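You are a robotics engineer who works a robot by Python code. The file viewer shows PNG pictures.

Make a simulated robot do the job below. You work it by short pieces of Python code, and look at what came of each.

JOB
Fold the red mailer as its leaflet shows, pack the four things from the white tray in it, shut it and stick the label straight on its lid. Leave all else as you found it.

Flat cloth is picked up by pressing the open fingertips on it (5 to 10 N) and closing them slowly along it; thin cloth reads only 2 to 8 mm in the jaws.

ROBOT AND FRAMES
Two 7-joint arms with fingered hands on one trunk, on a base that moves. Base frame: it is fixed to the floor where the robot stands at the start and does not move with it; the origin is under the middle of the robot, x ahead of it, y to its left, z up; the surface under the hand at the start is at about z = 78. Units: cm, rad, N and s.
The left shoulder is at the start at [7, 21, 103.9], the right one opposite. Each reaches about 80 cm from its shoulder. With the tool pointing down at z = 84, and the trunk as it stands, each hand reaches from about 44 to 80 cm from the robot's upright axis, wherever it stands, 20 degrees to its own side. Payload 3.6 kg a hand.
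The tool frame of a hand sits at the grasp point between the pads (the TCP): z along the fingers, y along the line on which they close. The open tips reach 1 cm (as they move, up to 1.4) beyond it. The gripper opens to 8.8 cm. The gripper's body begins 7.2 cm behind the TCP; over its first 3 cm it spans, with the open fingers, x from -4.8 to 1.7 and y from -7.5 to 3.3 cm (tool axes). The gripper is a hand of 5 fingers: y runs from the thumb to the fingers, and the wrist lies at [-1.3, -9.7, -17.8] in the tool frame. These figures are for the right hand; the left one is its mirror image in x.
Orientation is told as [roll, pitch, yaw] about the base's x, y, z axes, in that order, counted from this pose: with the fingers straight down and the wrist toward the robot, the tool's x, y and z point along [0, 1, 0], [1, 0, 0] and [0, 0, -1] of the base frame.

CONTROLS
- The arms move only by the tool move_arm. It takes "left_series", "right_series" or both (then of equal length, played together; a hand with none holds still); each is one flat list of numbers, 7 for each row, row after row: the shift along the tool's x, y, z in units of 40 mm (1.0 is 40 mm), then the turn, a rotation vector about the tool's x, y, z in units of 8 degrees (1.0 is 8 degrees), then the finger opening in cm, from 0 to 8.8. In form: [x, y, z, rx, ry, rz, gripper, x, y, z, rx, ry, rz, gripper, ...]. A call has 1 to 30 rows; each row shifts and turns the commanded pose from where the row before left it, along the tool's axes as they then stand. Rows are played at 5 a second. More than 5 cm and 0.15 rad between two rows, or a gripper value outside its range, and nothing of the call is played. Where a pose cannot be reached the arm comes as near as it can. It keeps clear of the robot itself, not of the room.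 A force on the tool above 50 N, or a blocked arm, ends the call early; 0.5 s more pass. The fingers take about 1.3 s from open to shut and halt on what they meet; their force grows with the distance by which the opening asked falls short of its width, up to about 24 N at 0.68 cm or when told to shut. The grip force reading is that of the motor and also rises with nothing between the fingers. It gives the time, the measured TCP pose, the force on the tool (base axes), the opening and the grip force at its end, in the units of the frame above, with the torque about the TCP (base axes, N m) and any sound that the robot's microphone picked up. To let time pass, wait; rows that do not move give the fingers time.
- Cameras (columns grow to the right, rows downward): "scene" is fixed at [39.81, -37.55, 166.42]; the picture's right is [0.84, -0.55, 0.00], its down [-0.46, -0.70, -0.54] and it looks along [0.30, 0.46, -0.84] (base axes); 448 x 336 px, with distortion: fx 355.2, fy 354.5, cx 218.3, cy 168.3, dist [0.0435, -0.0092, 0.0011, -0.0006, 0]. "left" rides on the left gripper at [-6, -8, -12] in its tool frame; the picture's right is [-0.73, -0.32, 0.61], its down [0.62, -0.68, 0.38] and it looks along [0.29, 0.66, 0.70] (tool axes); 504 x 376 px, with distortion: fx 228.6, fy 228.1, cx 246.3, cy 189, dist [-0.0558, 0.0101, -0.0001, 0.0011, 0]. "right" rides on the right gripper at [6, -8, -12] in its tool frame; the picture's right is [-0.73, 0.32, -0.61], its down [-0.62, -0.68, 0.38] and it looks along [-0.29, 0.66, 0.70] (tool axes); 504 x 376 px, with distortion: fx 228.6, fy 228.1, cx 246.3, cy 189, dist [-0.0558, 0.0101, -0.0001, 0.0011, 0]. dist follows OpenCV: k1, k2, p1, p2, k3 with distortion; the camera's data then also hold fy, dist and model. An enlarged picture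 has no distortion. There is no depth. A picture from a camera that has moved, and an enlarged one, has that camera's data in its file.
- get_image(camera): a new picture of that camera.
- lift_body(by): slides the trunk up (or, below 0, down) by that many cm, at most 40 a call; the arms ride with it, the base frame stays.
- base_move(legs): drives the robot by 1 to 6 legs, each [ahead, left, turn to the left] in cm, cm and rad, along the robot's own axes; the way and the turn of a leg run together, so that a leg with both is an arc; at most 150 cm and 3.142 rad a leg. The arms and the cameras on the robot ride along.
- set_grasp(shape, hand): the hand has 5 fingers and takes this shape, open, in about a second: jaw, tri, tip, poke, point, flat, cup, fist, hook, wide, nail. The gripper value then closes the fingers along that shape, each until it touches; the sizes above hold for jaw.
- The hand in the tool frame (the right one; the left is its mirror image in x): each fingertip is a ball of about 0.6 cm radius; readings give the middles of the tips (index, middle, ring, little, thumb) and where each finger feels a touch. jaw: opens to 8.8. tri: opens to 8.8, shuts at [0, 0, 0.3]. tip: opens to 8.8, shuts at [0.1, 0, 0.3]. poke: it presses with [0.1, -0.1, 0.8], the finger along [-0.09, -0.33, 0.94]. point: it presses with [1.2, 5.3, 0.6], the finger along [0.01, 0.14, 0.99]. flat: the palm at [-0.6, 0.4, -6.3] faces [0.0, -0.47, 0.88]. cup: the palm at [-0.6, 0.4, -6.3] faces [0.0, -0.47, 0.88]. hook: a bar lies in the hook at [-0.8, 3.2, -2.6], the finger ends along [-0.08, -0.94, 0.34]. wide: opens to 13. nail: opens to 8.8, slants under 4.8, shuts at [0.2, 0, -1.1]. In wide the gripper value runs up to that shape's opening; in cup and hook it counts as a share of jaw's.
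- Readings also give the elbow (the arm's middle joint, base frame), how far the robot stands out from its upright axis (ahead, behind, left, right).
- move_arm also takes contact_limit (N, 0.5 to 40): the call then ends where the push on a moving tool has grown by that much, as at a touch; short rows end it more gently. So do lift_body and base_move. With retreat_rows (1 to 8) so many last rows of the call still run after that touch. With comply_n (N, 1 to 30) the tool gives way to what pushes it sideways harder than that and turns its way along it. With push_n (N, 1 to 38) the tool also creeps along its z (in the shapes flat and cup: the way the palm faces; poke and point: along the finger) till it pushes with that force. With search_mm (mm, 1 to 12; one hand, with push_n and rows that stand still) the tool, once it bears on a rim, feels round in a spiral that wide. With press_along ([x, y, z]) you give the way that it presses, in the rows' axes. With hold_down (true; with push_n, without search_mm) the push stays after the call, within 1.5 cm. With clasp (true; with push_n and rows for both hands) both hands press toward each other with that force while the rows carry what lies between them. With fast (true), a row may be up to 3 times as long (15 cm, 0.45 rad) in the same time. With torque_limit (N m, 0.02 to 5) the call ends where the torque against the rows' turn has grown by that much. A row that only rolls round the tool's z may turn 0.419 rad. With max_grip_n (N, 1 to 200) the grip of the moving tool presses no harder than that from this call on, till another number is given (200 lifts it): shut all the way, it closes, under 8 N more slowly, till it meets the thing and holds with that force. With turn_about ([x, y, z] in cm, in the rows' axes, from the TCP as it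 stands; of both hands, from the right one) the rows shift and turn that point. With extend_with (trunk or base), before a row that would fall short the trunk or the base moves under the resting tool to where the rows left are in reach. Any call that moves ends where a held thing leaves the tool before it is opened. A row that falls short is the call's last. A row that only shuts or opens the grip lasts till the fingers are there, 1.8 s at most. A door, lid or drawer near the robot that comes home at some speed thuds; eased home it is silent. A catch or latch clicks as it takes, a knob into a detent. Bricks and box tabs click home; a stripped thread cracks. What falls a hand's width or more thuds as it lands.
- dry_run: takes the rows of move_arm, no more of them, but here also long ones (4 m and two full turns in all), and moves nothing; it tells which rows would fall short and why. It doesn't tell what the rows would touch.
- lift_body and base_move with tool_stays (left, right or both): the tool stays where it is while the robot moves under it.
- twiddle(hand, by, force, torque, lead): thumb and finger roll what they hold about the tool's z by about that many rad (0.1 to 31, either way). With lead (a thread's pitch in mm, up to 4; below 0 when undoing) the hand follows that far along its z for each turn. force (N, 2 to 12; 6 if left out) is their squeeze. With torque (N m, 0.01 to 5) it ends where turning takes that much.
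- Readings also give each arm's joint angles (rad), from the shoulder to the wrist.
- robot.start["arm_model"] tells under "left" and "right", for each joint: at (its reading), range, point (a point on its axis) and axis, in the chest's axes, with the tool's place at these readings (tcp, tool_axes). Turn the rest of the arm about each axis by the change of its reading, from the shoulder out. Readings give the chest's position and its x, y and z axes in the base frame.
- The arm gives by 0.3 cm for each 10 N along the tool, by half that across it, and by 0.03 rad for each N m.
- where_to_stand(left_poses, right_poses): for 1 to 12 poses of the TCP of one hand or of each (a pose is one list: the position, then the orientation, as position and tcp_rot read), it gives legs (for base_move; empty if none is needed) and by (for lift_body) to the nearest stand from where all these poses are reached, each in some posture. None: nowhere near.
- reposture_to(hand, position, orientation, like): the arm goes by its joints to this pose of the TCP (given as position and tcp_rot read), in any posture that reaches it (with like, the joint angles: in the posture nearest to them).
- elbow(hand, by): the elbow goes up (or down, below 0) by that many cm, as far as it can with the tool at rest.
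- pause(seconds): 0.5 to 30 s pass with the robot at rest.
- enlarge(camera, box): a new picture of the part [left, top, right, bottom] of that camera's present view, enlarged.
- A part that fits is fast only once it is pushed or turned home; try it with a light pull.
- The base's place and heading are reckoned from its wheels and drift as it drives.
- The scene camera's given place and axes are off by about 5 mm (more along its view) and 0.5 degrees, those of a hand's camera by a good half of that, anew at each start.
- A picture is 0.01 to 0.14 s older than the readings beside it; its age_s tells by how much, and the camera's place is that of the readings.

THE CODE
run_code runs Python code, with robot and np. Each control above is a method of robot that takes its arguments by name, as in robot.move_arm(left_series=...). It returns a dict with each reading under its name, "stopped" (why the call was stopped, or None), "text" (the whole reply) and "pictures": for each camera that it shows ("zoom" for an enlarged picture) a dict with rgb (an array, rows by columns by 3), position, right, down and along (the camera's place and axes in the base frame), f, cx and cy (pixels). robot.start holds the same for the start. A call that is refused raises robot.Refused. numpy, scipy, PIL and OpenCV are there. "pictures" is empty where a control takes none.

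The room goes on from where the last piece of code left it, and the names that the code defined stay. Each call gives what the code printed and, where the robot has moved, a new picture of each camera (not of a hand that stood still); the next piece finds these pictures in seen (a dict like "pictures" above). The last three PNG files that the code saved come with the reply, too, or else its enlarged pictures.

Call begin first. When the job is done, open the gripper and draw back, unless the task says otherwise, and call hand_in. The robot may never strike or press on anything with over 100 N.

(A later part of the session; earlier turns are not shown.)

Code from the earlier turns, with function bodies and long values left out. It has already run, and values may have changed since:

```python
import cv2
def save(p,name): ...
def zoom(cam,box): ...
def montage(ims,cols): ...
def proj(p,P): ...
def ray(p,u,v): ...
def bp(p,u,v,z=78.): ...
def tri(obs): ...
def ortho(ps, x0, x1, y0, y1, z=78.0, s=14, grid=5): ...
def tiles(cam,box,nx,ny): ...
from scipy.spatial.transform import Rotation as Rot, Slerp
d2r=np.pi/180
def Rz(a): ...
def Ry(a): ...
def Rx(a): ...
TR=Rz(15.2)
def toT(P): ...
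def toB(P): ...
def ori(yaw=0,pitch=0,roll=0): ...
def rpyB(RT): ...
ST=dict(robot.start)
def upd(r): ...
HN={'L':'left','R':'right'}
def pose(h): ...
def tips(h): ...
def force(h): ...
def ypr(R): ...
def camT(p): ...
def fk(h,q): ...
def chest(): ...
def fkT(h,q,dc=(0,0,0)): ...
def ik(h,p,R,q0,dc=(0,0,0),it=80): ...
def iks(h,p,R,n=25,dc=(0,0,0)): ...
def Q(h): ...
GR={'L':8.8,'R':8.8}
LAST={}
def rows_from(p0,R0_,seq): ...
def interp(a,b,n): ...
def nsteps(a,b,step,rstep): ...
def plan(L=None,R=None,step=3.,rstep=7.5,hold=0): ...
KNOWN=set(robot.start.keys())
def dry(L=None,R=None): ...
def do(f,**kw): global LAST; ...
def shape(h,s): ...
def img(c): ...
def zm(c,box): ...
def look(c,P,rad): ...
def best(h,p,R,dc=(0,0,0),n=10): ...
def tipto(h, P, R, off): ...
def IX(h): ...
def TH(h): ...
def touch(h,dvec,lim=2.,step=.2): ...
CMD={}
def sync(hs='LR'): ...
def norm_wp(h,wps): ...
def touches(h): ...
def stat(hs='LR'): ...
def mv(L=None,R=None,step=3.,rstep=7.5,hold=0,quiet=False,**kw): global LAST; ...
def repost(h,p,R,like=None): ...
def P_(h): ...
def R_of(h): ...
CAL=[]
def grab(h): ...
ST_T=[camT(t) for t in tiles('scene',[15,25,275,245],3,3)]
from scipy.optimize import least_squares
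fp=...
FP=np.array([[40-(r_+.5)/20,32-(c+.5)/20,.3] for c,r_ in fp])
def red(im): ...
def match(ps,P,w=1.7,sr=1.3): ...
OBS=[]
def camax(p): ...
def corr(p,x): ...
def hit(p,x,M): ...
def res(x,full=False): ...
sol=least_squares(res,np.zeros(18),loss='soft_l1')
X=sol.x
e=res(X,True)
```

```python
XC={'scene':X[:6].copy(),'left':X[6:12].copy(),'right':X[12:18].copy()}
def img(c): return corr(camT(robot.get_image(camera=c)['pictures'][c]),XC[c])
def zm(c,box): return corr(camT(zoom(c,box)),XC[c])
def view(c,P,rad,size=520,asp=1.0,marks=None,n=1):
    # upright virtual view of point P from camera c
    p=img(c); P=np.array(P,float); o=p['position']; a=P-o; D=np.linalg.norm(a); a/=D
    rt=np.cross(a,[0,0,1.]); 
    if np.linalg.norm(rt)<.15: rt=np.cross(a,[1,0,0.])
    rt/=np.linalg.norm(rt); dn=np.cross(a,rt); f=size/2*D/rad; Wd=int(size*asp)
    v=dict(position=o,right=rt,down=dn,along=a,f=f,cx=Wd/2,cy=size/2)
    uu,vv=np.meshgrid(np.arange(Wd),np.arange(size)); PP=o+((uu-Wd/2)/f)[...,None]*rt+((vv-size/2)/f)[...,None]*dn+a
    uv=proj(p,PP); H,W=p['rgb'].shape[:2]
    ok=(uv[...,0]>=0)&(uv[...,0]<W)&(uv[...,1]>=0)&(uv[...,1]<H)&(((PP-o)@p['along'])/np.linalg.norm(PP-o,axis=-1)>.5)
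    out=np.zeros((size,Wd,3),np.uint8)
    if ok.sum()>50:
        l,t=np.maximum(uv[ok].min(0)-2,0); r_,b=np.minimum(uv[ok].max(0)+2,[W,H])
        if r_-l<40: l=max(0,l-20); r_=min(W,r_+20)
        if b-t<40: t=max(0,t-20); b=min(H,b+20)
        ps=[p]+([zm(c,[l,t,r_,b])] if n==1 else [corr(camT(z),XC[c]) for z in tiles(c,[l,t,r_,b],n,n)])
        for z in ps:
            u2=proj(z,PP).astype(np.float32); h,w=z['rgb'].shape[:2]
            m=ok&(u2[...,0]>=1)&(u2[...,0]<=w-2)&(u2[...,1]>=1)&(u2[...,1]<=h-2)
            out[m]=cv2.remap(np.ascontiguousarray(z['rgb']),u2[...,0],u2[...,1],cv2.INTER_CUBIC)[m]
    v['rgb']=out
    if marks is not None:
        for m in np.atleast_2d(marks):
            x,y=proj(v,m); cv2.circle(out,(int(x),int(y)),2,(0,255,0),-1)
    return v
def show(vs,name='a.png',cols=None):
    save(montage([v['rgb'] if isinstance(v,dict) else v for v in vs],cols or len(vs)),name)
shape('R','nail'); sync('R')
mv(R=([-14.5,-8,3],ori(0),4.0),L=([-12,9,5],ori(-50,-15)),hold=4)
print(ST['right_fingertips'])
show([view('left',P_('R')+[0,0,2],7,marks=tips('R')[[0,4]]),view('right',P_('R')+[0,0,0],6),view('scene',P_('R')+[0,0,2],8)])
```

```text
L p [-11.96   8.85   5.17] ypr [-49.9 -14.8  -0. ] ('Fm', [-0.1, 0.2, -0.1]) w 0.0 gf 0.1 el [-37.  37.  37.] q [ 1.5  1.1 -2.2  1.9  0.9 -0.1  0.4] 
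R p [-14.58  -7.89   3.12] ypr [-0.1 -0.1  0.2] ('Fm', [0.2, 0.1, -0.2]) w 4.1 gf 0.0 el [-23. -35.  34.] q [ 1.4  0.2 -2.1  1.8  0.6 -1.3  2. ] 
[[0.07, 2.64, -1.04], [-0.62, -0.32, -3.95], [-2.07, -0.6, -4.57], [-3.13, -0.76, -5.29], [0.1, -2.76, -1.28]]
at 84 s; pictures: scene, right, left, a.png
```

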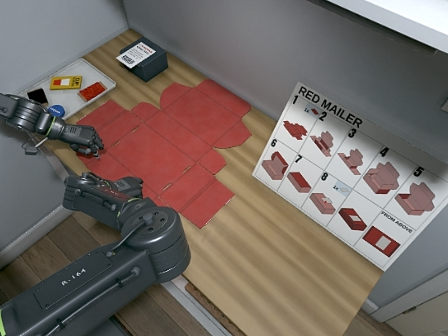

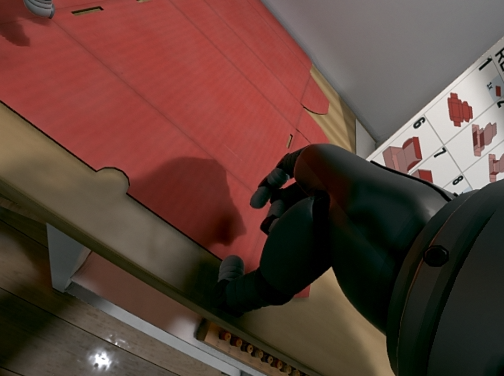

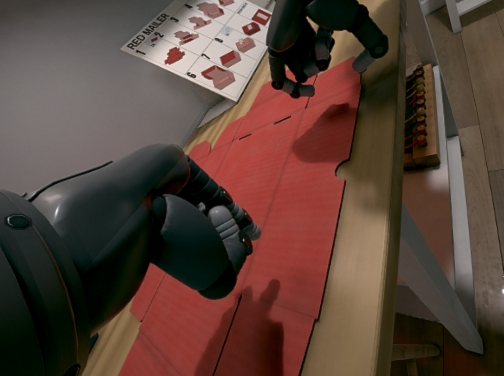

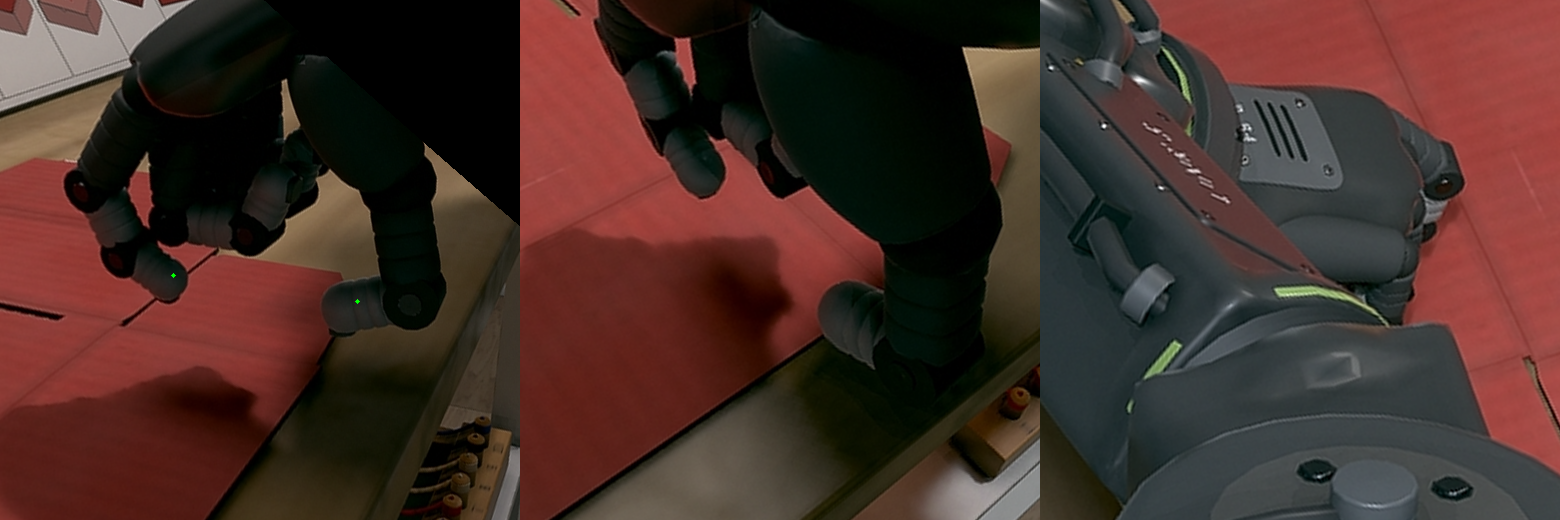

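```python
mv(R=([-10,-14,8],ori(35),8.8),quiet=True)
shape('R','fist'); shape('R','poke'); GR['R']=0.; do(robot.pause,seconds=1); print(ST['right_fingertips'],ST['left_fingertips'])
PK={'R':np.array([.18,.07,.31]),'L':np.array([-.25,.08,.27])}
RL,RR=ori(-35),ori(35)
mv(L=[(P_('L')+[0,0,2],None),(tipto('L',[2,8,2.2],RL,PK['L']),RL)],R=[(None,None),(tipto('R',[2,-7,2.2],RR,PK['R']),RR)],hold=2)
print(tips('L')[0],tips('R')[0])
mv(L=(P_('L')+[0,0,-.9],None),R=(P_('R')+[0,0,-.9],None),step=.4,hold=2)
mv(L=(None,None),R=(None,None),hold=8,push_n=5,press_along=[0,0,1])
print(tips('L')[0],tips('R')[0])
```

```text
[[0.23, 0.03, 0.24], [-0.72, -0.36, -4.0], [-2.13, -0.62, -4.69], [-3.08, -0.74, -5.22], [0.49, -0.26, -3.43]] [[-0.28, 0.08, 0.25], [0.76, -0.34, -3.92], [2.0, -0.56, -4.71], [3.16, -0.68, -5.13], [-0.47, -0.3, -3.38]]
L p [2.33 8.14 2.42] ypr [-34.9  -0.    0.1] ('Fm', [0.8, 0.6, -0.5]) w 0.0 gf 0.0 el [-31.  27.  27.] q [ 1.   0.6 -1.3  1.2  1.2 -0.7 -0.1] 
R p [ 2.19 -7.3   2.42] ypr [35.1  0.   0.2] ('Fm', [0.9, -0.1, 0.2]) w 0.0 gf 0.0 el [-24. -33.  34.] q [ 1.4  0.2 -2.   1.1  1.3 -0.5  0.6] 
[2.23 7.87 2.17] [ 2.08 -7.09  2.18]
L p [2.26 8.11 1.56] ypr [-34.9   0.    0.2] ('Fm', [0.3, -0.1, -0.2]) w 0.0 gf 0.0 el [-31.  27.  26.] q [ 1.   0.6 -1.3  1.2  1.2 -0.7 -0.1] 
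R p [ 2.09 -7.25  1.57] ypr [35.1 -0.1  0.2] ('Fm', [-0.3, -0.0, 0.3]) w 0.0 gf 0.0 el [-24. -33.  33.] q [ 1.4  0.2 -2.   1.   1.3 -0.5  0.6] 
L p [2.32 8.09 1.21] ypr [-34.7  -0.2   0.1] ('Fm', [1.0, -0.3, 3.8]) w 0.0 gf 0.1 el [-31.  27.  26.] q [ 1.   0.6 -1.3  1.2  1.2 -0.7 -0.1] {'i': [2.3, 7.6, 0.3]}
R p [ 2.15 -7.32  1.07] ypr [35.  -0.2  0.2] ('Fm', [0.2, 0.1, 3.1]) w 0.0 gf 0.0 el [-23. -33.  33.] q [ 1.4  0.1 -2.   1.   1.3 -0.5  0.6] {'i': [2.0, -6.8, 0.2]}
[2.24 7.92 0.98] [ 1.98 -7.2   0.83]
at 97 s; pictures: scene, right, left
```

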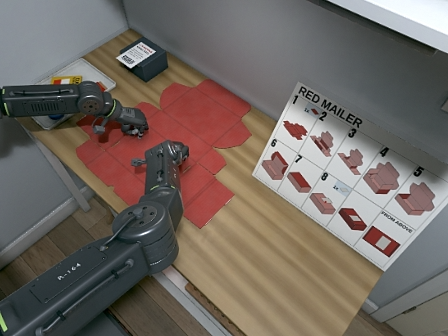

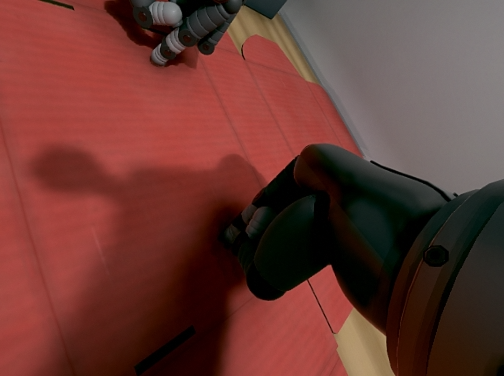

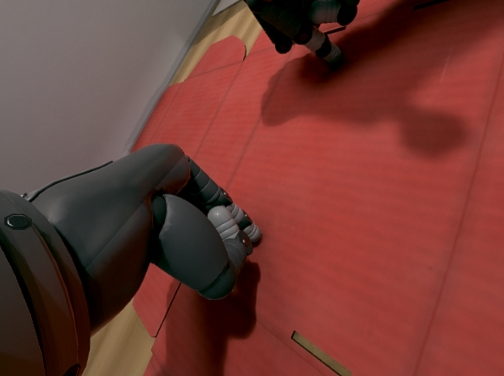

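```python
d=np.array([-7.5,-6.5,0])
mv(L=(P_('L')+d,None),R=(P_('R')+d,None),step=.6,hold=2,push_n=4,press_along=[0,0,1])
mv(R=[(P_('R')+[0,0,3],None),([-24,-32,14],ori(30,-20))])
save(ortho([img('scene')]+[corr(camT(t),XC['scene']) for t in tiles('scene',[15,45,275,265],2,2)],-28,38,-40,30,z=.3,s=14),'a.png')
```

```text
L p [-5.14  1.7   1.2 ] ypr [-34.7  -0.1   0.2] ('Fm', [1.2, 1.6, 4.8]) w 0.0 gf 0.0 el [-33.  28.  25.] q [ 0.9  0.7 -1.3  1.6  0.9 -0.8  0.4] {'i': [-4.8, 1.0, 0.3]}
R p [ -5.51 -13.8    1.12] ypr [35.  -0.4  0.2] ('Fm', [1.1, 0.6, 3.7]) w 0.0 gf 0.1 el [-26. -43.  33.] q [ 1.4  0.5 -2.   1.6  0.8 -0.6  1. ] {'i': [-5.3, -13.1, 0.2]}
  + {'right hand out of reach, approached as far as the arm can': 'row 11 (row 11: joint 4 at its end (1 is at the shoulder); short by 2.0 cm and 0.017 rad)'}
R p [-22.32 -30.77  13.3 ] ypr [ 30.4 -18.2  -0.1] ('F', [-0.9, -0.8, -0.8]) w 0.0 gf 0.1 el [-51. -61.  38.] q [ 1.3  1.6 -1.9  2.5  0.2 -0.5  1.1] 
  off R [ 1.68  1.23 -0.7 ] 1.8
at 105 s; pictures: scene, right, left, a.png
```

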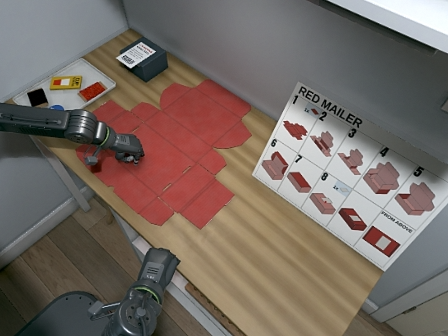

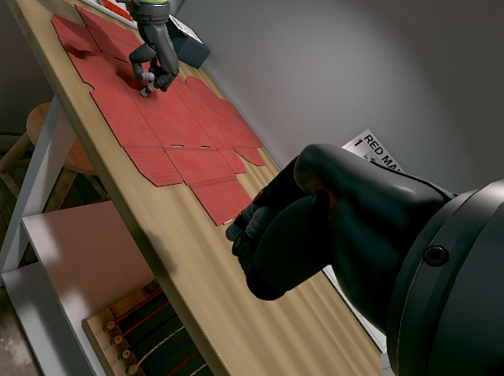

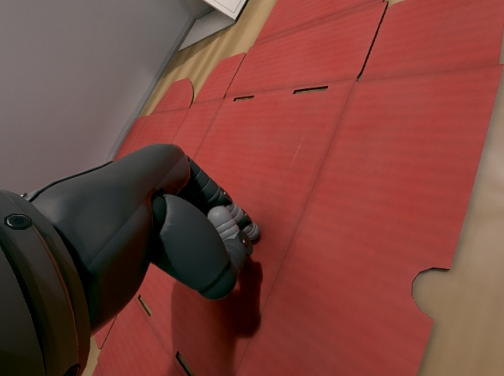

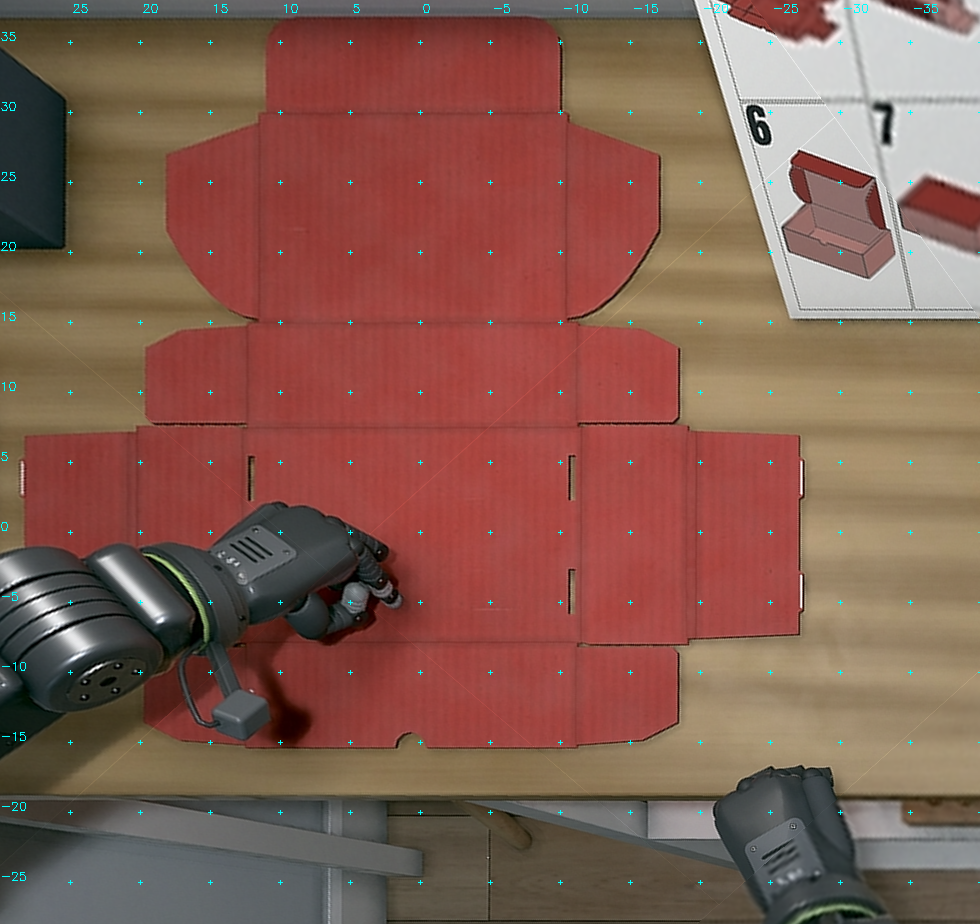

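```python
def top(x0=-28,x1=38,y0=-40,y1=30,z=.3,s=14,name='a.png',n=2):
    p=img('scene'); uv=proj(p,np.array([[x,y,z] for x in(x0,x1) for y in(y0,y1)])); l,t=np.maximum(uv.min(0),0); r_,b=np.minimum(uv.max(0),[448,336])
    o=ortho([p]+[corr(camT(t_),XC['scene']) for t_ in tiles('scene',[l,t,r_,b],n,n)],x0,x1,y0,y1,z=z,s=s)
    if name: save(o,name)
    return o
mv(L=(P_('L')+[0,2,6],None),R=([-14,-24,12],ori(30,-10)))
shape('L','flat'); shape('R','flat'); GR['L']=GR['R']=8.8
do(robot.pause,seconds=.7); print(ST['right_fingertips'],ST['left_fingertips'])
FM={'R':np.array(ST['right_fingertips'][1]),'L':np.array(ST['left_fingertips'][1])}
RL,RR=ori(-30),ori(30)
mv(L=(tipto('L',[4,8,2.2],RL,FM['L']),RL),R=(tipto('R',[4,-7,2.2],RR,FM['R']),RR),hold=2)
print(tips('L'),tips('R'))
```

```text
L p [-5.22  3.62  7.06] ypr [-34.9   0.1   0.3] ('F', [-0.2, 0.1, -0.3]) w 0.0 gf 0.0 el [-33.  30.  27.] q [ 1.   0.8 -1.3  1.7  1.  -0.9  0.3] 
R p [-12.6  -22.83  10.89] ypr [30.4 -8.3  0.1] ('F', [0.2, 0.9, -0.5]) w 0.0 gf 0.0 el [-35. -55.  37.] q [ 1.5  1.  -1.9  2.2  0.6 -0.7  1.1] 
  off R [ 1.4   1.17 -1.11] 1.7
[[0.92, 7.78, -1.6], [-0.97, 8.87, -1.62], [-2.62, 8.16, -1.98], [-4.63, 6.26, -2.98], [3.47, 4.67, -4.05]] [[-0.94, 7.64, -1.65], [0.95, 8.8, -1.59], [2.65, 8.19, -1.98], [4.61, 6.3, -2.96], [-3.36, 4.66, -3.9]]
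L p [-4.28 11.46  0.34] ypr [-30.1   0.2  -0.3] ('Fm', [0.2, 0.1, -0.1]) w 0.0 gf 0.0 el [-36.  32.  26.] q [ 0.9  0.8 -1.3  1.5  1.  -0.7  0.2] 
R p [-3.34 -9.53 -1.03] ypr [30.4  1.   0. ] ('Fm', [-0.3, -0.9, 3.0]) w 0.0 gf 0.1 el [-25. -37.  31.] q [ 1.3  0.3 -1.9  1.3  0.8 -0.6  1. ] {'i': [3.0, -4.6, 0.2], 'm': [5.0, -5.9, 0.2]}
  off R [ 0.82  1.07 -1.61] 1.0
[[ 2.09  6.77  2.09]
 [ 3.82  7.88  1.89]
 [ 4.14  9.65  2.27]
 [ 3.5  12.3   3.25]
 [-1.91  6.23  4.24]] [[  3.09  -4.72   0.64]
 [  5.01  -5.81   0.62]
 [  5.05  -7.65   0.81]
 [  4.44 -10.33   1.84]
 [ -0.86  -4.16   2.88]]
at 112 s; pictures: scene, right, left
```

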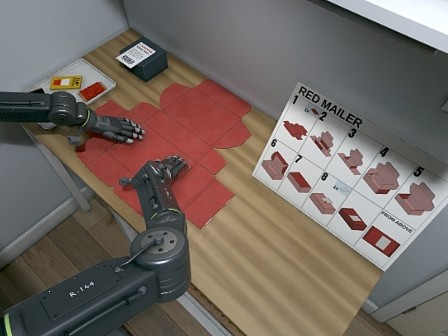

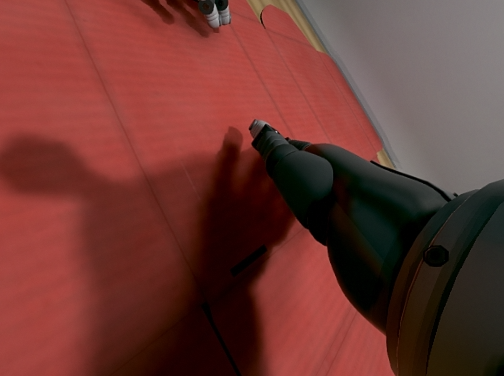

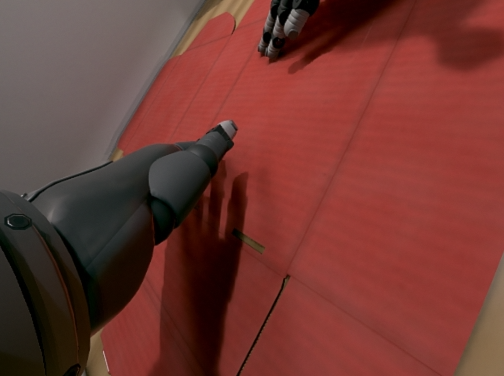

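```python
import inspect
def mv(L=None,R=None,step=3.,rstep=7.5,hold=0,quiet=False,**kw):
    global LAST
    W,seq=plan(L,R,step,rstep,hold)
    rows={h:rows_from(W[h][0][0],W[h][0][1],seq[h]) for h in W}
    N=len(next(iter(rows.values()))); nch=int(np.ceil(N/30)); cs=int(np.ceil(N/nch))
    for i in range(0,N,cs):
        a={HN[h]+'_series':[float(x) for r_ in rows[h][i:i+cs] for x in r_] for h in rows}
        r=robot.move_arm(**a,**kw); upd(r); LAST=r
        for h in rows:
            e=seq[h][min(i+cs,N)-1]; GR[h]=e[2]; CMD[h]=(e[0],e[1])
        ex={k:v for k,v in r.items() if k not in KNOWN and k not in('pictures','text') and not any(s in k for s in('mean force','_touch','allow a turn'))}
        if ex: print('  +',ex)
        if r['stopped']:
            print('  STOP:',r['stopped']); sync(''.join(W)); break
        short=[h for h in W if any(HN[h] in k and 'reach' in k for k in ex)]
        if short:
            sync(''.join(short)); r['short']=True; break
        if 'push_n' in kw or 'comply_n' in kw: sync(''.join(W))
    if not quiet: stat(''.join(W))
    for h in W:
        e=pose(h)[0]-CMD[h][0]; ea=Rot.from_matrix(pose(h)[1].T@CMD[h][1]).magnitude()/d2r
        if np.linalg.norm(e)>.45 or ea>2: print('  off',h,e,round(ea,1))
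    if ST['stands out'][2]>58.5: print('  LEFT REACH',ST['stands out'])
    return r
sync('R')
mv(L=(P_('L')+[0,0,-1.1],None),step=.5)
mv(L=(None,None),R=(None,None),hold=6,push_n=4,press_along=[0,0,1])
d=np.array([-3,-2.5,0])
mv(L=(P_('L')+d,None),R=(P_('R')+d,None),step=.4,hold=2,push_n=4,press_along=[0,0,1])
top(s=12);
```

```text
L p [-4.23 11.42 -0.7 ] ypr [-30.1   0.3  -0.3] ('F', [-0.9, -0.1, -0.1]) w 0.0 gf 0.0 el [-36.  32.  26.] q [ 0.9  0.8 -1.3  1.5  1.  -0.7  0.2] 
L p [-4.26 11.48 -1.07] ypr [-30.1  -0.2  -0.2] ('Fm', [-0.4, 0.1, 2.0]) w 0.0 gf 0.2 el [-36.  32.  25.] q [ 0.9  0.8 -1.3  1.5  1.  -0.7  0.2] {'m': [3.9, 7.8, 0.4]}
R p [-3.07 -9.49 -0.97] ypr [30.4  0.8 -0.2] ('Fm', [0.9, -0.2, 4.2]) w 0.0 gf 0.1 el [-25. -37.  31.] q [ 1.3  0.3 -1.9  1.3  0.8 -0.6  1. ] {'m': [5.1, -5.7, 0.2]}
L p [-7.25  8.88 -1.04] ypr [-29.9  -0.5  -0.2] ('Fm', [1.6, 1.0, 3.8]) w 0.0 gf 0.2 el [-37.  32.  25.] q [ 0.8  0.8 -1.2  1.6  0.8 -0.7  0.3] {'m': [0.9, 5.2, 0.3]}
R p [ -6.11 -11.95  -0.57] ypr [30.5  0.6 -0.2] ('Fm', [0.9, 1.0, 4.4]) w 0.0 gf 0.1 el [-26. -40.  31.] q [ 1.3  0.4 -1.9  1.5  0.7 -0.7  1.1] {'m': [2.0, -8.2, 0.4]}
at 118 s; pictures: scene, right, left, a.png
```

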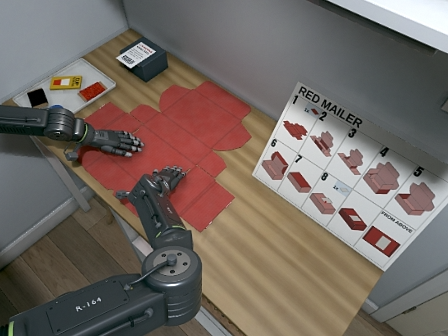

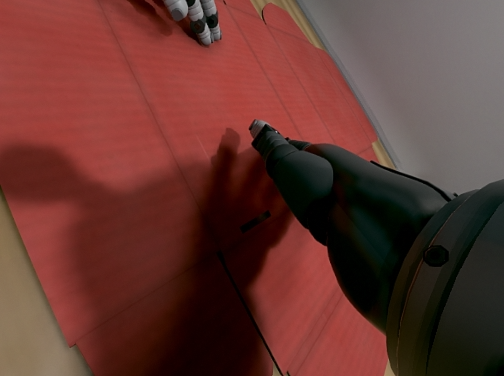

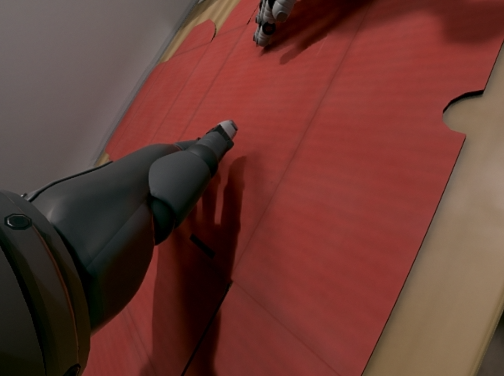

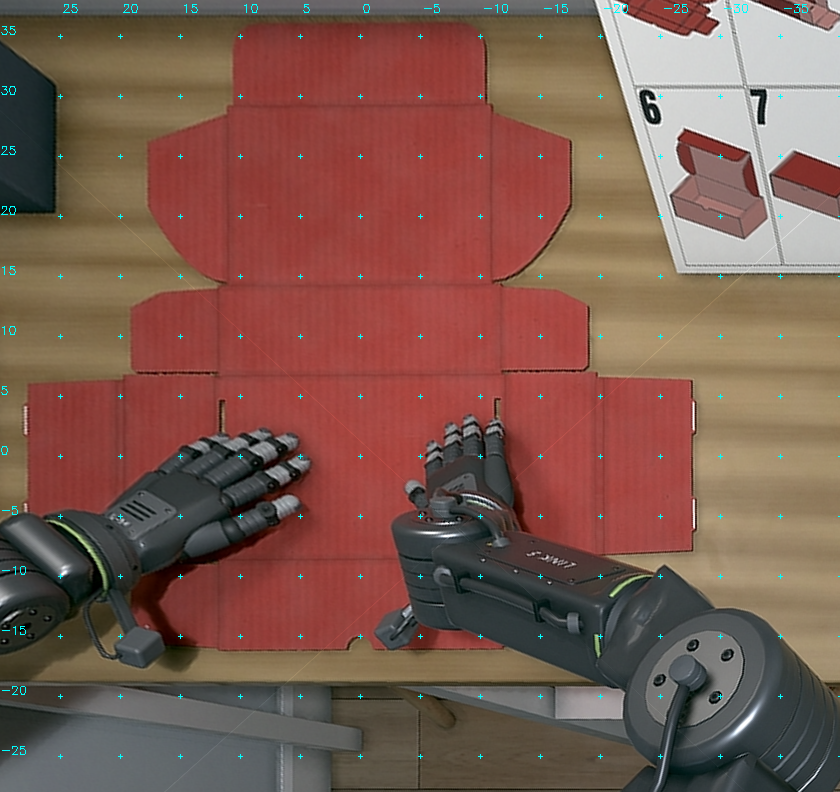

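```python
mv(L=(P_('L')+[0,3,6],None),R=(P_('R')+[0,-3,6],None),quiet=True)
shape('L','point'); shape('R','point'); do(robot.pause,seconds=1); print(ST['right_fingertips'],ST['left_fingertips'])
PT={'R':IX('R'),'L':IX('L')}
RL,RR=ori(-5),ori(5)
pl=tipto('L',[8.2,20.9,2.5],RL,PT['L']); pr=tipto('R',[8.2,-23,2.5],RR,PT['R'])
dry(L=[(pl,RL),(pl-[0,0,2],RL)],R=[(pr,RR),(pr-[0,0,2],RR)])
```

```text
off R [-0.17 -0.22 -0.49] 1.0
[[1.11, 4.87, 0.24], [-0.74, -0.66, -4.82], [-2.14, -0.74, -5.27], [-3.12, -0.79, -5.59], [1.55, 2.6, -2.29]] [[-1.14, 4.91, 0.22], [0.78, -0.58, -4.88], [2.13, -0.82, -5.23], [3.19, -0.78, -5.58], [-1.46, 2.62, -2.15]]
every row is in reach
left fingertips at the last pose, as now bent (base frame): [[58.7, 47.9, 78.3], [53.0, 48.8, 83.5], [52.5, 50.0, 83.8], [52.4, 51.0, 84.2], [56.5, 47.1, 80.7]]
right fingertips at the last pose, as now bent (base frame): [[70.0, 5.3, 78.0], [65.5, 1.7, 83.1], [65.8, 0.4, 83.6], [66.2, -0.5, 83.9], [67.7, 4.9, 80.6]]
at 122 s; pictures: scene, right, left
```

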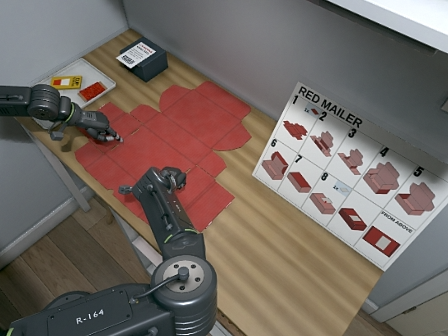

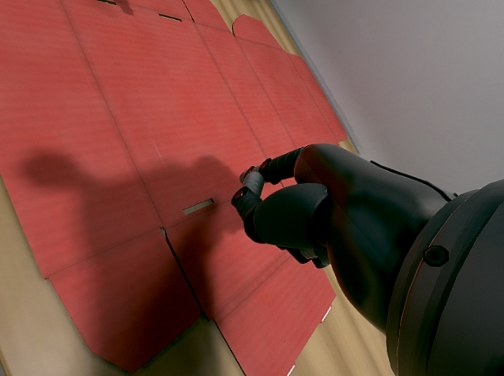

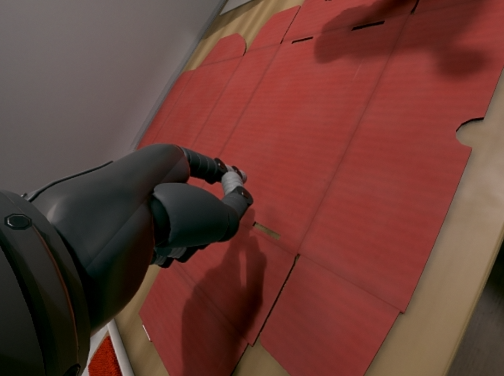

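```python
sync()
mv(L=[(pl+[0,0,3],RL),(pl,RL)],R=[(pr+[0,0,3],RR),(pr,RR)],hold=2)
print(tips('L')[0],tips('R')[0])
mv(L=(P_('L')+[0,0,1.1-tips('L')[0][2]],None),R=(P_('R')+[0,0,1.1-tips('R')[0][2]],None),step=.5,quiet=True)
mv(L=(None,None),R=(None,None),hold=10,push_n=2.5,press_along=[0,0,1])
print(tips('L')[0],tips('R')[0])
d=np.array([-4,-3.5,0])
mv(L=(P_('L')+d,None),R=(P_('R')+d,None),step=.4,hold=2,push_n=2.5,press_along=[0,0,1])
print(tips('L')[0],tips('R')[0])
top(s=12);
```

```text
L p [ 3.49 22.53  2.77] ypr [-5.1 -0.3 -0. ] ('Fm', [1.0, 0.4, -0.4]) w 0.0 gf 0.1 el [-34.  31.  27.] q [ 1.   0.8 -1.2  1.2  1.  -0.7  0.3] 
R p [  3.56 -24.32   2.77] ypr [ 4.9  0.2 -0. ] ('Fm', [1.1, -0.3, -0.6]) w 0.0 gf 0.1 el [-27. -44.  33.] q [ 1.4  0.5 -1.9  1.3  0.9 -0.7  1.1] 
[ 8.28 20.96  2.57] [  8.31 -22.8    2.51]
L p [ 3.6  22.52  0.36] ypr [-5.1 -0.5  0.1] ('Fm', [-0.0, 0.1, 0.1]) w 0.0 gf 0.0 el [-34.  30.  26.] q [ 0.9  0.7 -1.2  1.1  1.  -0.7  0.3] {'i': [8.7, 20.9, 0.0]}
R p [  3.61 -24.38   0.51] ypr [ 4.9  0.2 -0. ] ('Fm', [-0.1, -0.2, 0.3]) w 8.05 gf 0.0 el [-27. -43.  32.] q [ 1.3  0.5 -1.9  1.2  0.8 -0.7  1.1] 
[ 8.82 20.87  0.32] [  8.76 -22.72   0.73]
L p [-0.44 19.1   0.45] ypr [-5.  -0.7 -0.1] ('Fm', [0.4, 1.2, 3.1]) w 8.06 gf 0.0 el [-36.  32.  26.] q [ 0.8  0.8 -1.1  1.4  0.8 -0.8  0.6] {'i': [4.7, 17.3, 0.2]}
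R p [ -0.5  -27.72   0.42] ypr [ 5.  -0.2  0.1] ('Fm', [0.7, 0.2, 2.6]) w 8.05 gf 0.1 el [-29. -48.  32.] q [ 1.3  0.7 -1.9  1.5  0.7 -0.7  1.2] {'i': [4.5, -26.1, 0.1]}
[ 4.65 17.55  0.52] [  4.63 -26.13   0.38]
at 132 s; pictures: scene, right, left, a.png
```

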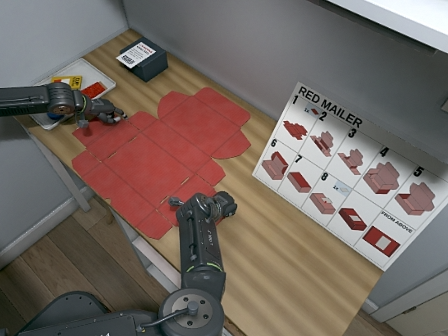

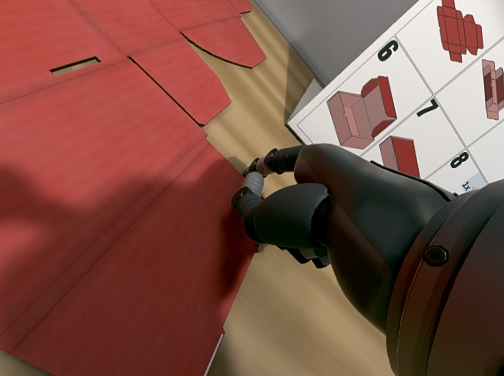

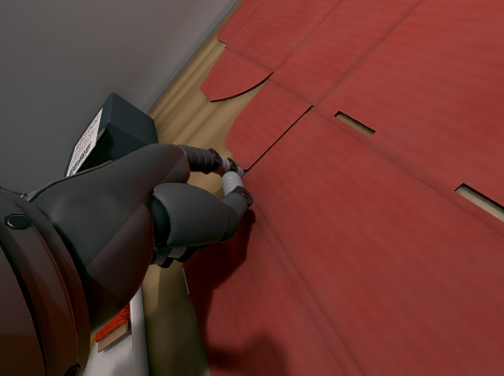

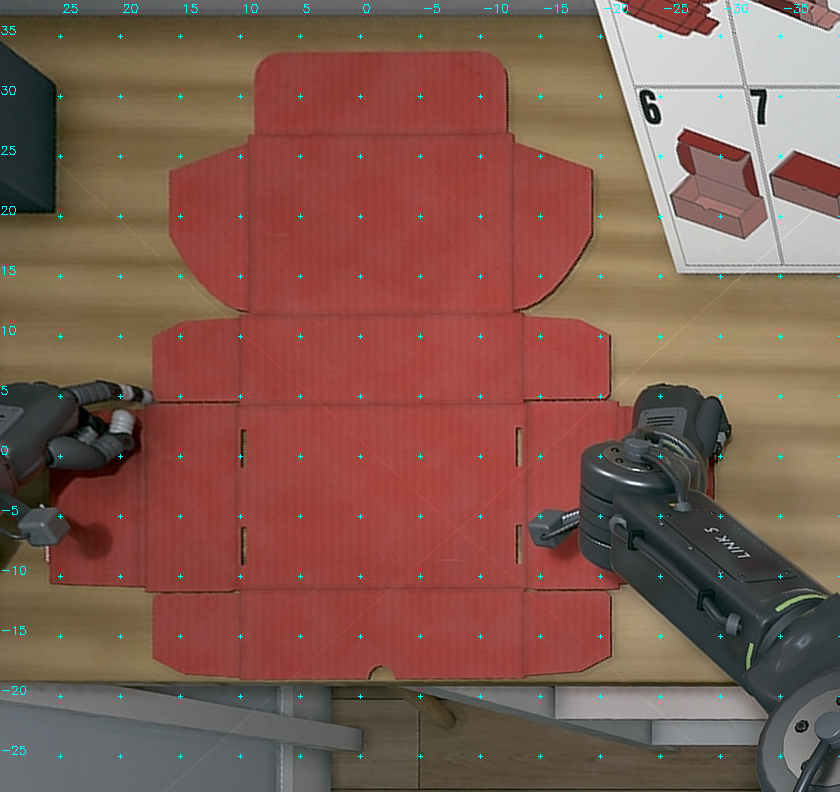

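```python
d=np.array([-4.5,-4.2,0])
mv(L=(P_('L')+d,None),R=(P_('R')+d,None),step=.4,hold=2,push_n=2.5,press_along=[0,0,1])
mv(L=(P_('L')+[.7,.7,5],None),R=(P_('R')+[.7,0,5],None),step=1.5,quiet=True); sync()
mv(R=([-16,-42,12],ori(20,-10)))
top(s=12);
```

```text
L p [-5.   14.91  0.38] ypr [-5.1 -0.6  0. ] ('Fm', [1.1, 0.8, 2.9]) w 0.0 gf 0.1 el [-39.  33.  25.] q [ 0.8  0.9 -1.1  1.6  0.6 -0.9  0.8] {'i': [0.0, 13.2, 0.0]}
R p [ -5.08 -31.99   0.34] ypr [ 5.  -0.2  0.1] ('Fm', [0.2, 0.0, 3.5]) w 0.0 gf 0.2 el [-33. -53.  32.] q [ 1.3  0.9 -1.8  1.7  0.6 -0.7  1.3] {'i': [0.1, -30.3, -0.2]}
R p [-15.82 -42.12  11.87] ypr [ 20.1 -10.4  -0.2] ('F', [0.1, 0.3, 0.7]) w 0.0 gf 0.1 el [-51. -62.  39.] q [ 1.5  1.6 -1.9  2.2  0.8 -0.5  0.7]
at 140 s; pictures: scene, right, left, a.png
```

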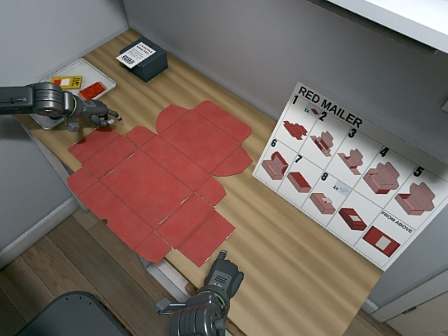

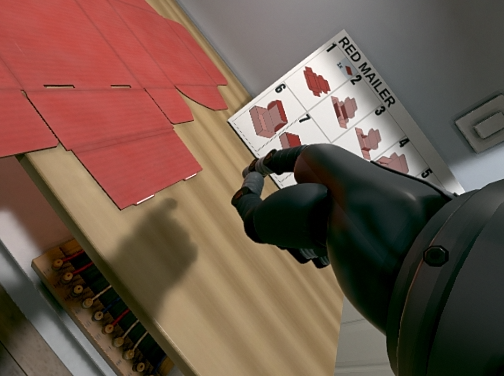

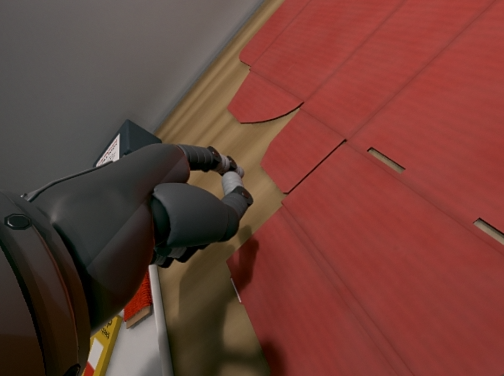

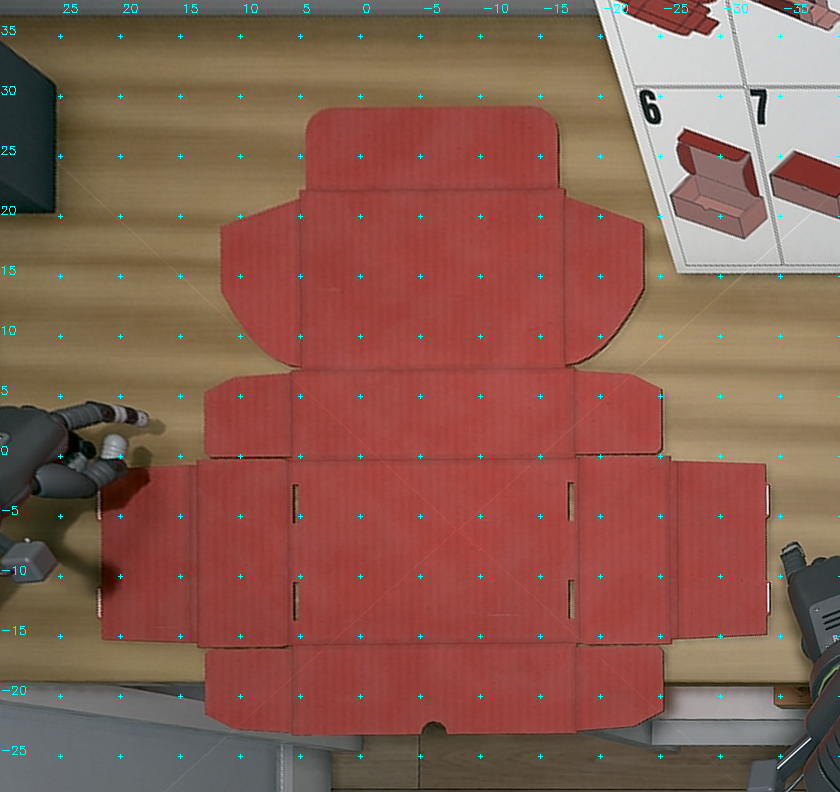

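```python
BX=[-7.95,-6.1,0.4]
def B(u,v,z): return Rz(BX[2])@np.array([u,v,z],float)+[BX[0],BX[1],0]
def iB(P): return (np.array(P,float)-[BX[0],BX[1],0])@Rz(BX[2])
def oB(yaw=0,pitch=0,roll=0): return ori(yaw+BX[2],pitch,roll)
HB,HA,HW=7.63,12.0,7.45
def press(h,n=8,hold=8,**kw): return mv(**{h:(None,None)},hold=hold,push_n=n,press_along=list(R_of(h).T@np.array([0,0,-1.])),**kw)
shape('L','fist'); shape('L','poke'); GR['L']=0.; shape('R','flat'); do(robot.pause,seconds=.7); print(IX('L'))
RL=oB(-60)
mv(L=[(tipto('L',B(3.5,4,6),RL,PK['L']),RL),(tipto('L',B(3.5,4,1.4),RL,PK['L']),RL)],hold=1)
press('L',10,hold=10,hold_down=True)
def fw(th,r=5.8,v=-3.,off=.7):
    t=th*d2r; return B(-HB-r*np.cos(t)-off*np.sin(t),v,.2+r*np.sin(t)-off*np.cos(t))
RR=oB(35,-28)
wp=[(tipto('R',B(-19,-12,6),RR,FM['R']),RR),(tipto('R',B(-19,-5,-2),RR,FM['R']),RR),(tipto('R',B(-13.6,-3,-2),RR,FM['R']),RR)]
dry(R=wp+[(tipto('R',fw(t),RR,FM['R']),RR) for t in (0,45,90,135)])
```

```text
[-0.23 -0.1   0.16]
L p [-4.37 -1.77  1.73] ypr [-59.6   0.3  -0.2] ('F', [-0.1, 0.2, 0.1]) w 0.0 gf 0.1 el [-31.  25.  25.] q [ 1.   0.6 -1.3  1.4  1.3 -0.8 -0.4] 
  + {'left_still pressing with': 10}
L p [-4.29 -1.91  1.21] ypr [-59.7  -0.5  -0.1] ('Fm', [0.3, -0.8, 8.1]) w 0.0 gf 0.0 el [-31.  25.  25.] q [ 1.   0.5 -1.3  1.3  1.3 -0.8 -0.4] {'i': [-4.5, -2.2, 0.5]}
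every row is in reach
right fingertips at the last pose, as now bent (base frame): [[44.9, 14.2, 82.9], [47.0, 13.8, 82.8], [47.9, 12.0, 82.9], [48.0, 9.2, 82.8], [40.7, 12.8, 82.9]]
at 151 s; pictures: scene, right, left
```

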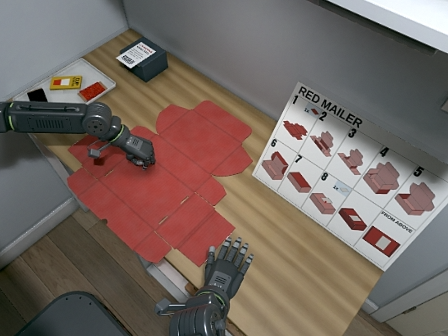

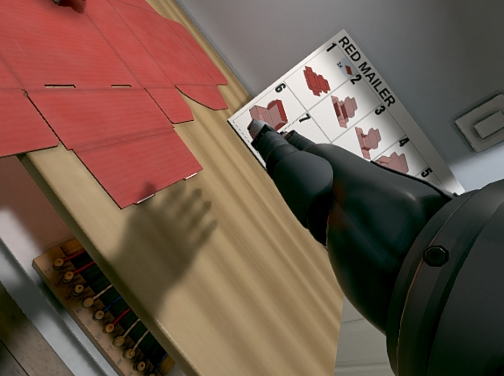

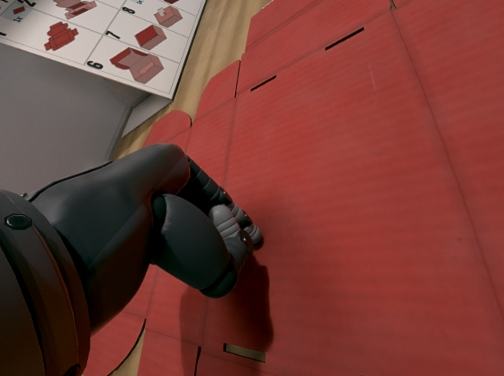

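```python
mv(R=wp,step=2.5,hold=2)
print(iB(tips('R')))
for t in (0,15,30,45):
    mv(R=(tipto('R',fw(t),RR,FM['R']),RR),step=.7,hold=4)
show([view('left',B(-9,-4,3),9),view('right',B(-9,0,3),9),view('scene',B(-4,0,3),20)])
```

```text
+ {'left_still pressing with': 10}
R p [-27.75 -12.38  -7.69] ypr [ 35.1 -27.9   0.3] ('Fm', [0.2, 0.3, -0.0]) w 8.05 gf 0.0 el [-38. -48.  19.] q [ 0.7  0.7 -2.   1.9 -0.9 -1.   1.9] 
[[-15.32  -1.9   -2.13]
 [-13.38  -2.79  -2.15]
 [-13.17  -4.69  -2.08]
 [-13.84  -7.5   -2.11]
 [-19.84  -2.03  -2.05]]
  + {'left_still pressing with': 10}
R p [-27.61 -12.37  -6.1 ] ypr [ 35.1 -27.9   0.4] ('Fm', [-0.5, -0.7, -1.7]) w 8.05 gf 0.1 el [-38. -48.  20.] q [ 0.7  0.7 -2.   2.  -0.9 -1.   1.8] {'r': [-22.8, -12.5, 1.0]}
  + {'left_still pressing with': 10}
R p [-27.65 -12.39  -4.67] ypr [ 35.2 -27.8   0.3] ('Fm', [0.2, 0.1, -2.5]) w 8.05 gf 0.0 el [-38. -49.  20.] q [ 0.7  0.7 -2.   2.  -0.8 -1.   1.8] {'r': [-22.7, -12.4, 2.1]}
  + {'left_still pressing with': 10}
R p [-27.25 -12.49  -3.12] ypr [ 35.2 -28.1   0.2] ('Fm', [-1.9, -1.2, -2.8]) w 8.05 gf 0.0 el [-37. -49.  21.] q [ 0.8  0.7 -2.   2.1 -0.8 -1.   1.8] {'r': [-21.6, -12.0, 3.7]}
  + {'left_still pressing with': 10}
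R p [-26.45 -12.48  -1.87] ypr [ 35.2 -27.8   0.3] ('Fm', [-2.4, -0.7, -3.3]) w 8.05 gf 0.0 el [-37. -50.  22.] q [ 0.8  0.7 -2.   2.1 -0.8 -1.   1.7] {'r': [-20.5, -11.9, 4.9]}
at 163 s; pictures: scene, right, left, a.png
```

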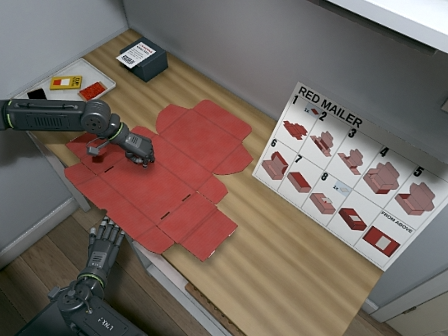

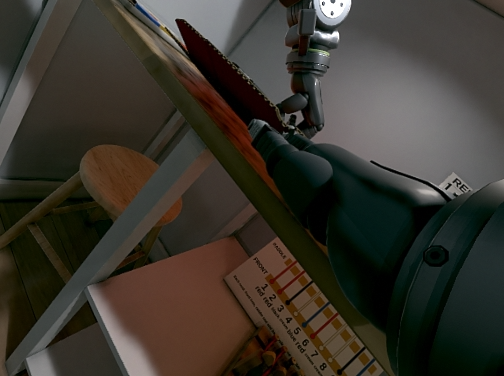

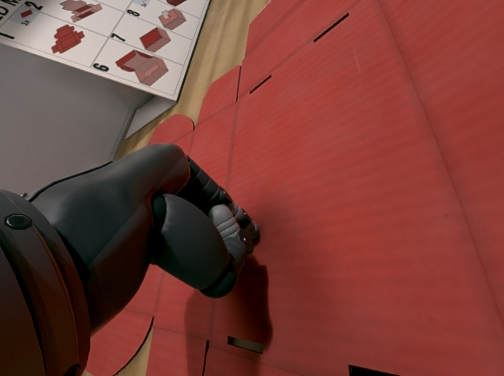

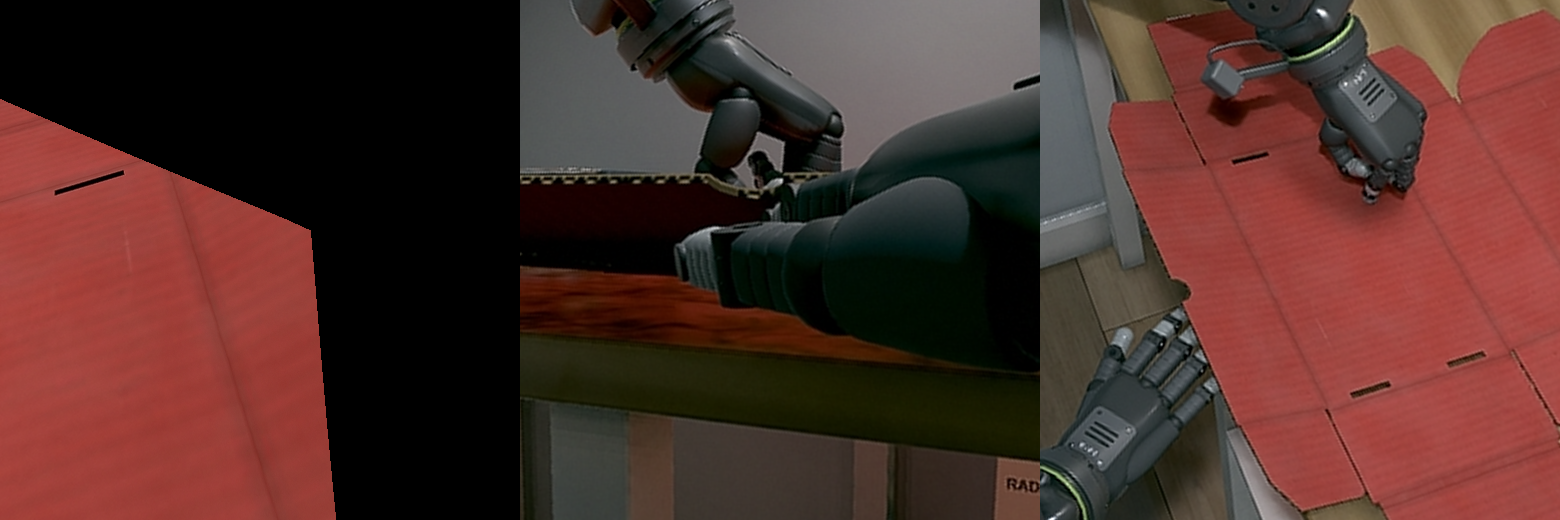

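```python
stat('L')
mv(R=[(tipto('R',fw(t),RR,FM['R']),RR) for t in (30,15,0)]+[(tipto('R',B(-13.6,-3,-1.5),RR,FM['R']),RR)],step=1,hold=2)
sync('L'); stat('L')
RL=oB(-80,0,-10)
mv(L=[(P_('L')+[0,0,2.5],None),(tipto('L',B(-.3,3,3),RL,PK['L']),RL)],hold=1)
print(R_of('L'))
show([view('left',B(-9,-10,3),9),view('scene',B(-4,0,3),20),top(-28,10,-36,24,s=10,name=None)])
```

```text
L p [-4.26 -1.79  1.87] ypr [-59.5  -0.6   0. ] ('Fm', [2.3, 2.7, 12.3]) w 0.0 gf 0.0 el [-31.  25.  25.] q [ 1.   0.6 -1.3  1.4  1.3 -0.8 -0.4] {'i': [-4.2, -2.5, 1.0]}
  + {'left_still pressing with': 10}
R p [-27.87 -12.47  -7.13] ypr [ 35.1 -28.    0.3] ('Fm', [0.2, 0.2, 0.1]) w 8.05 gf 0.1 el [-38. -48.  20.] q [ 0.7  0.7 -2.   1.9 -0.9 -1.   1.9] 
L p [-4.35 -1.95  1.18] ypr [-59.5  -0.5  -0. ] ('Fm', [1.5, -0.6, 8.6]) w 0.0 gf 0.0 el [-31.  25.  24.] q [ 0.9  0.5 -1.3  1.3  1.3 -0.8 -0.4] {'i': [-4.3, -2.7, 0.3]}
L p [-8.1  -2.73  2.64] ypr [-79.7   0.5 -10.4] ('F', [-0.6, 0.8, 0.2]) w 0.0 gf 0.0 el [-30.  23.  25.] q [ 1.   0.5 -1.2  1.2  1.7 -1.1 -0.8] 
  off L [-0.1   0.24 -0.58] 0.6
[[ 0.97  0.18 -0.17]
 [ 0.18 -0.98 -0.03]
 [-0.17 -0.   -0.98]]
at 168 s; pictures: scene, right, left, a.png
```

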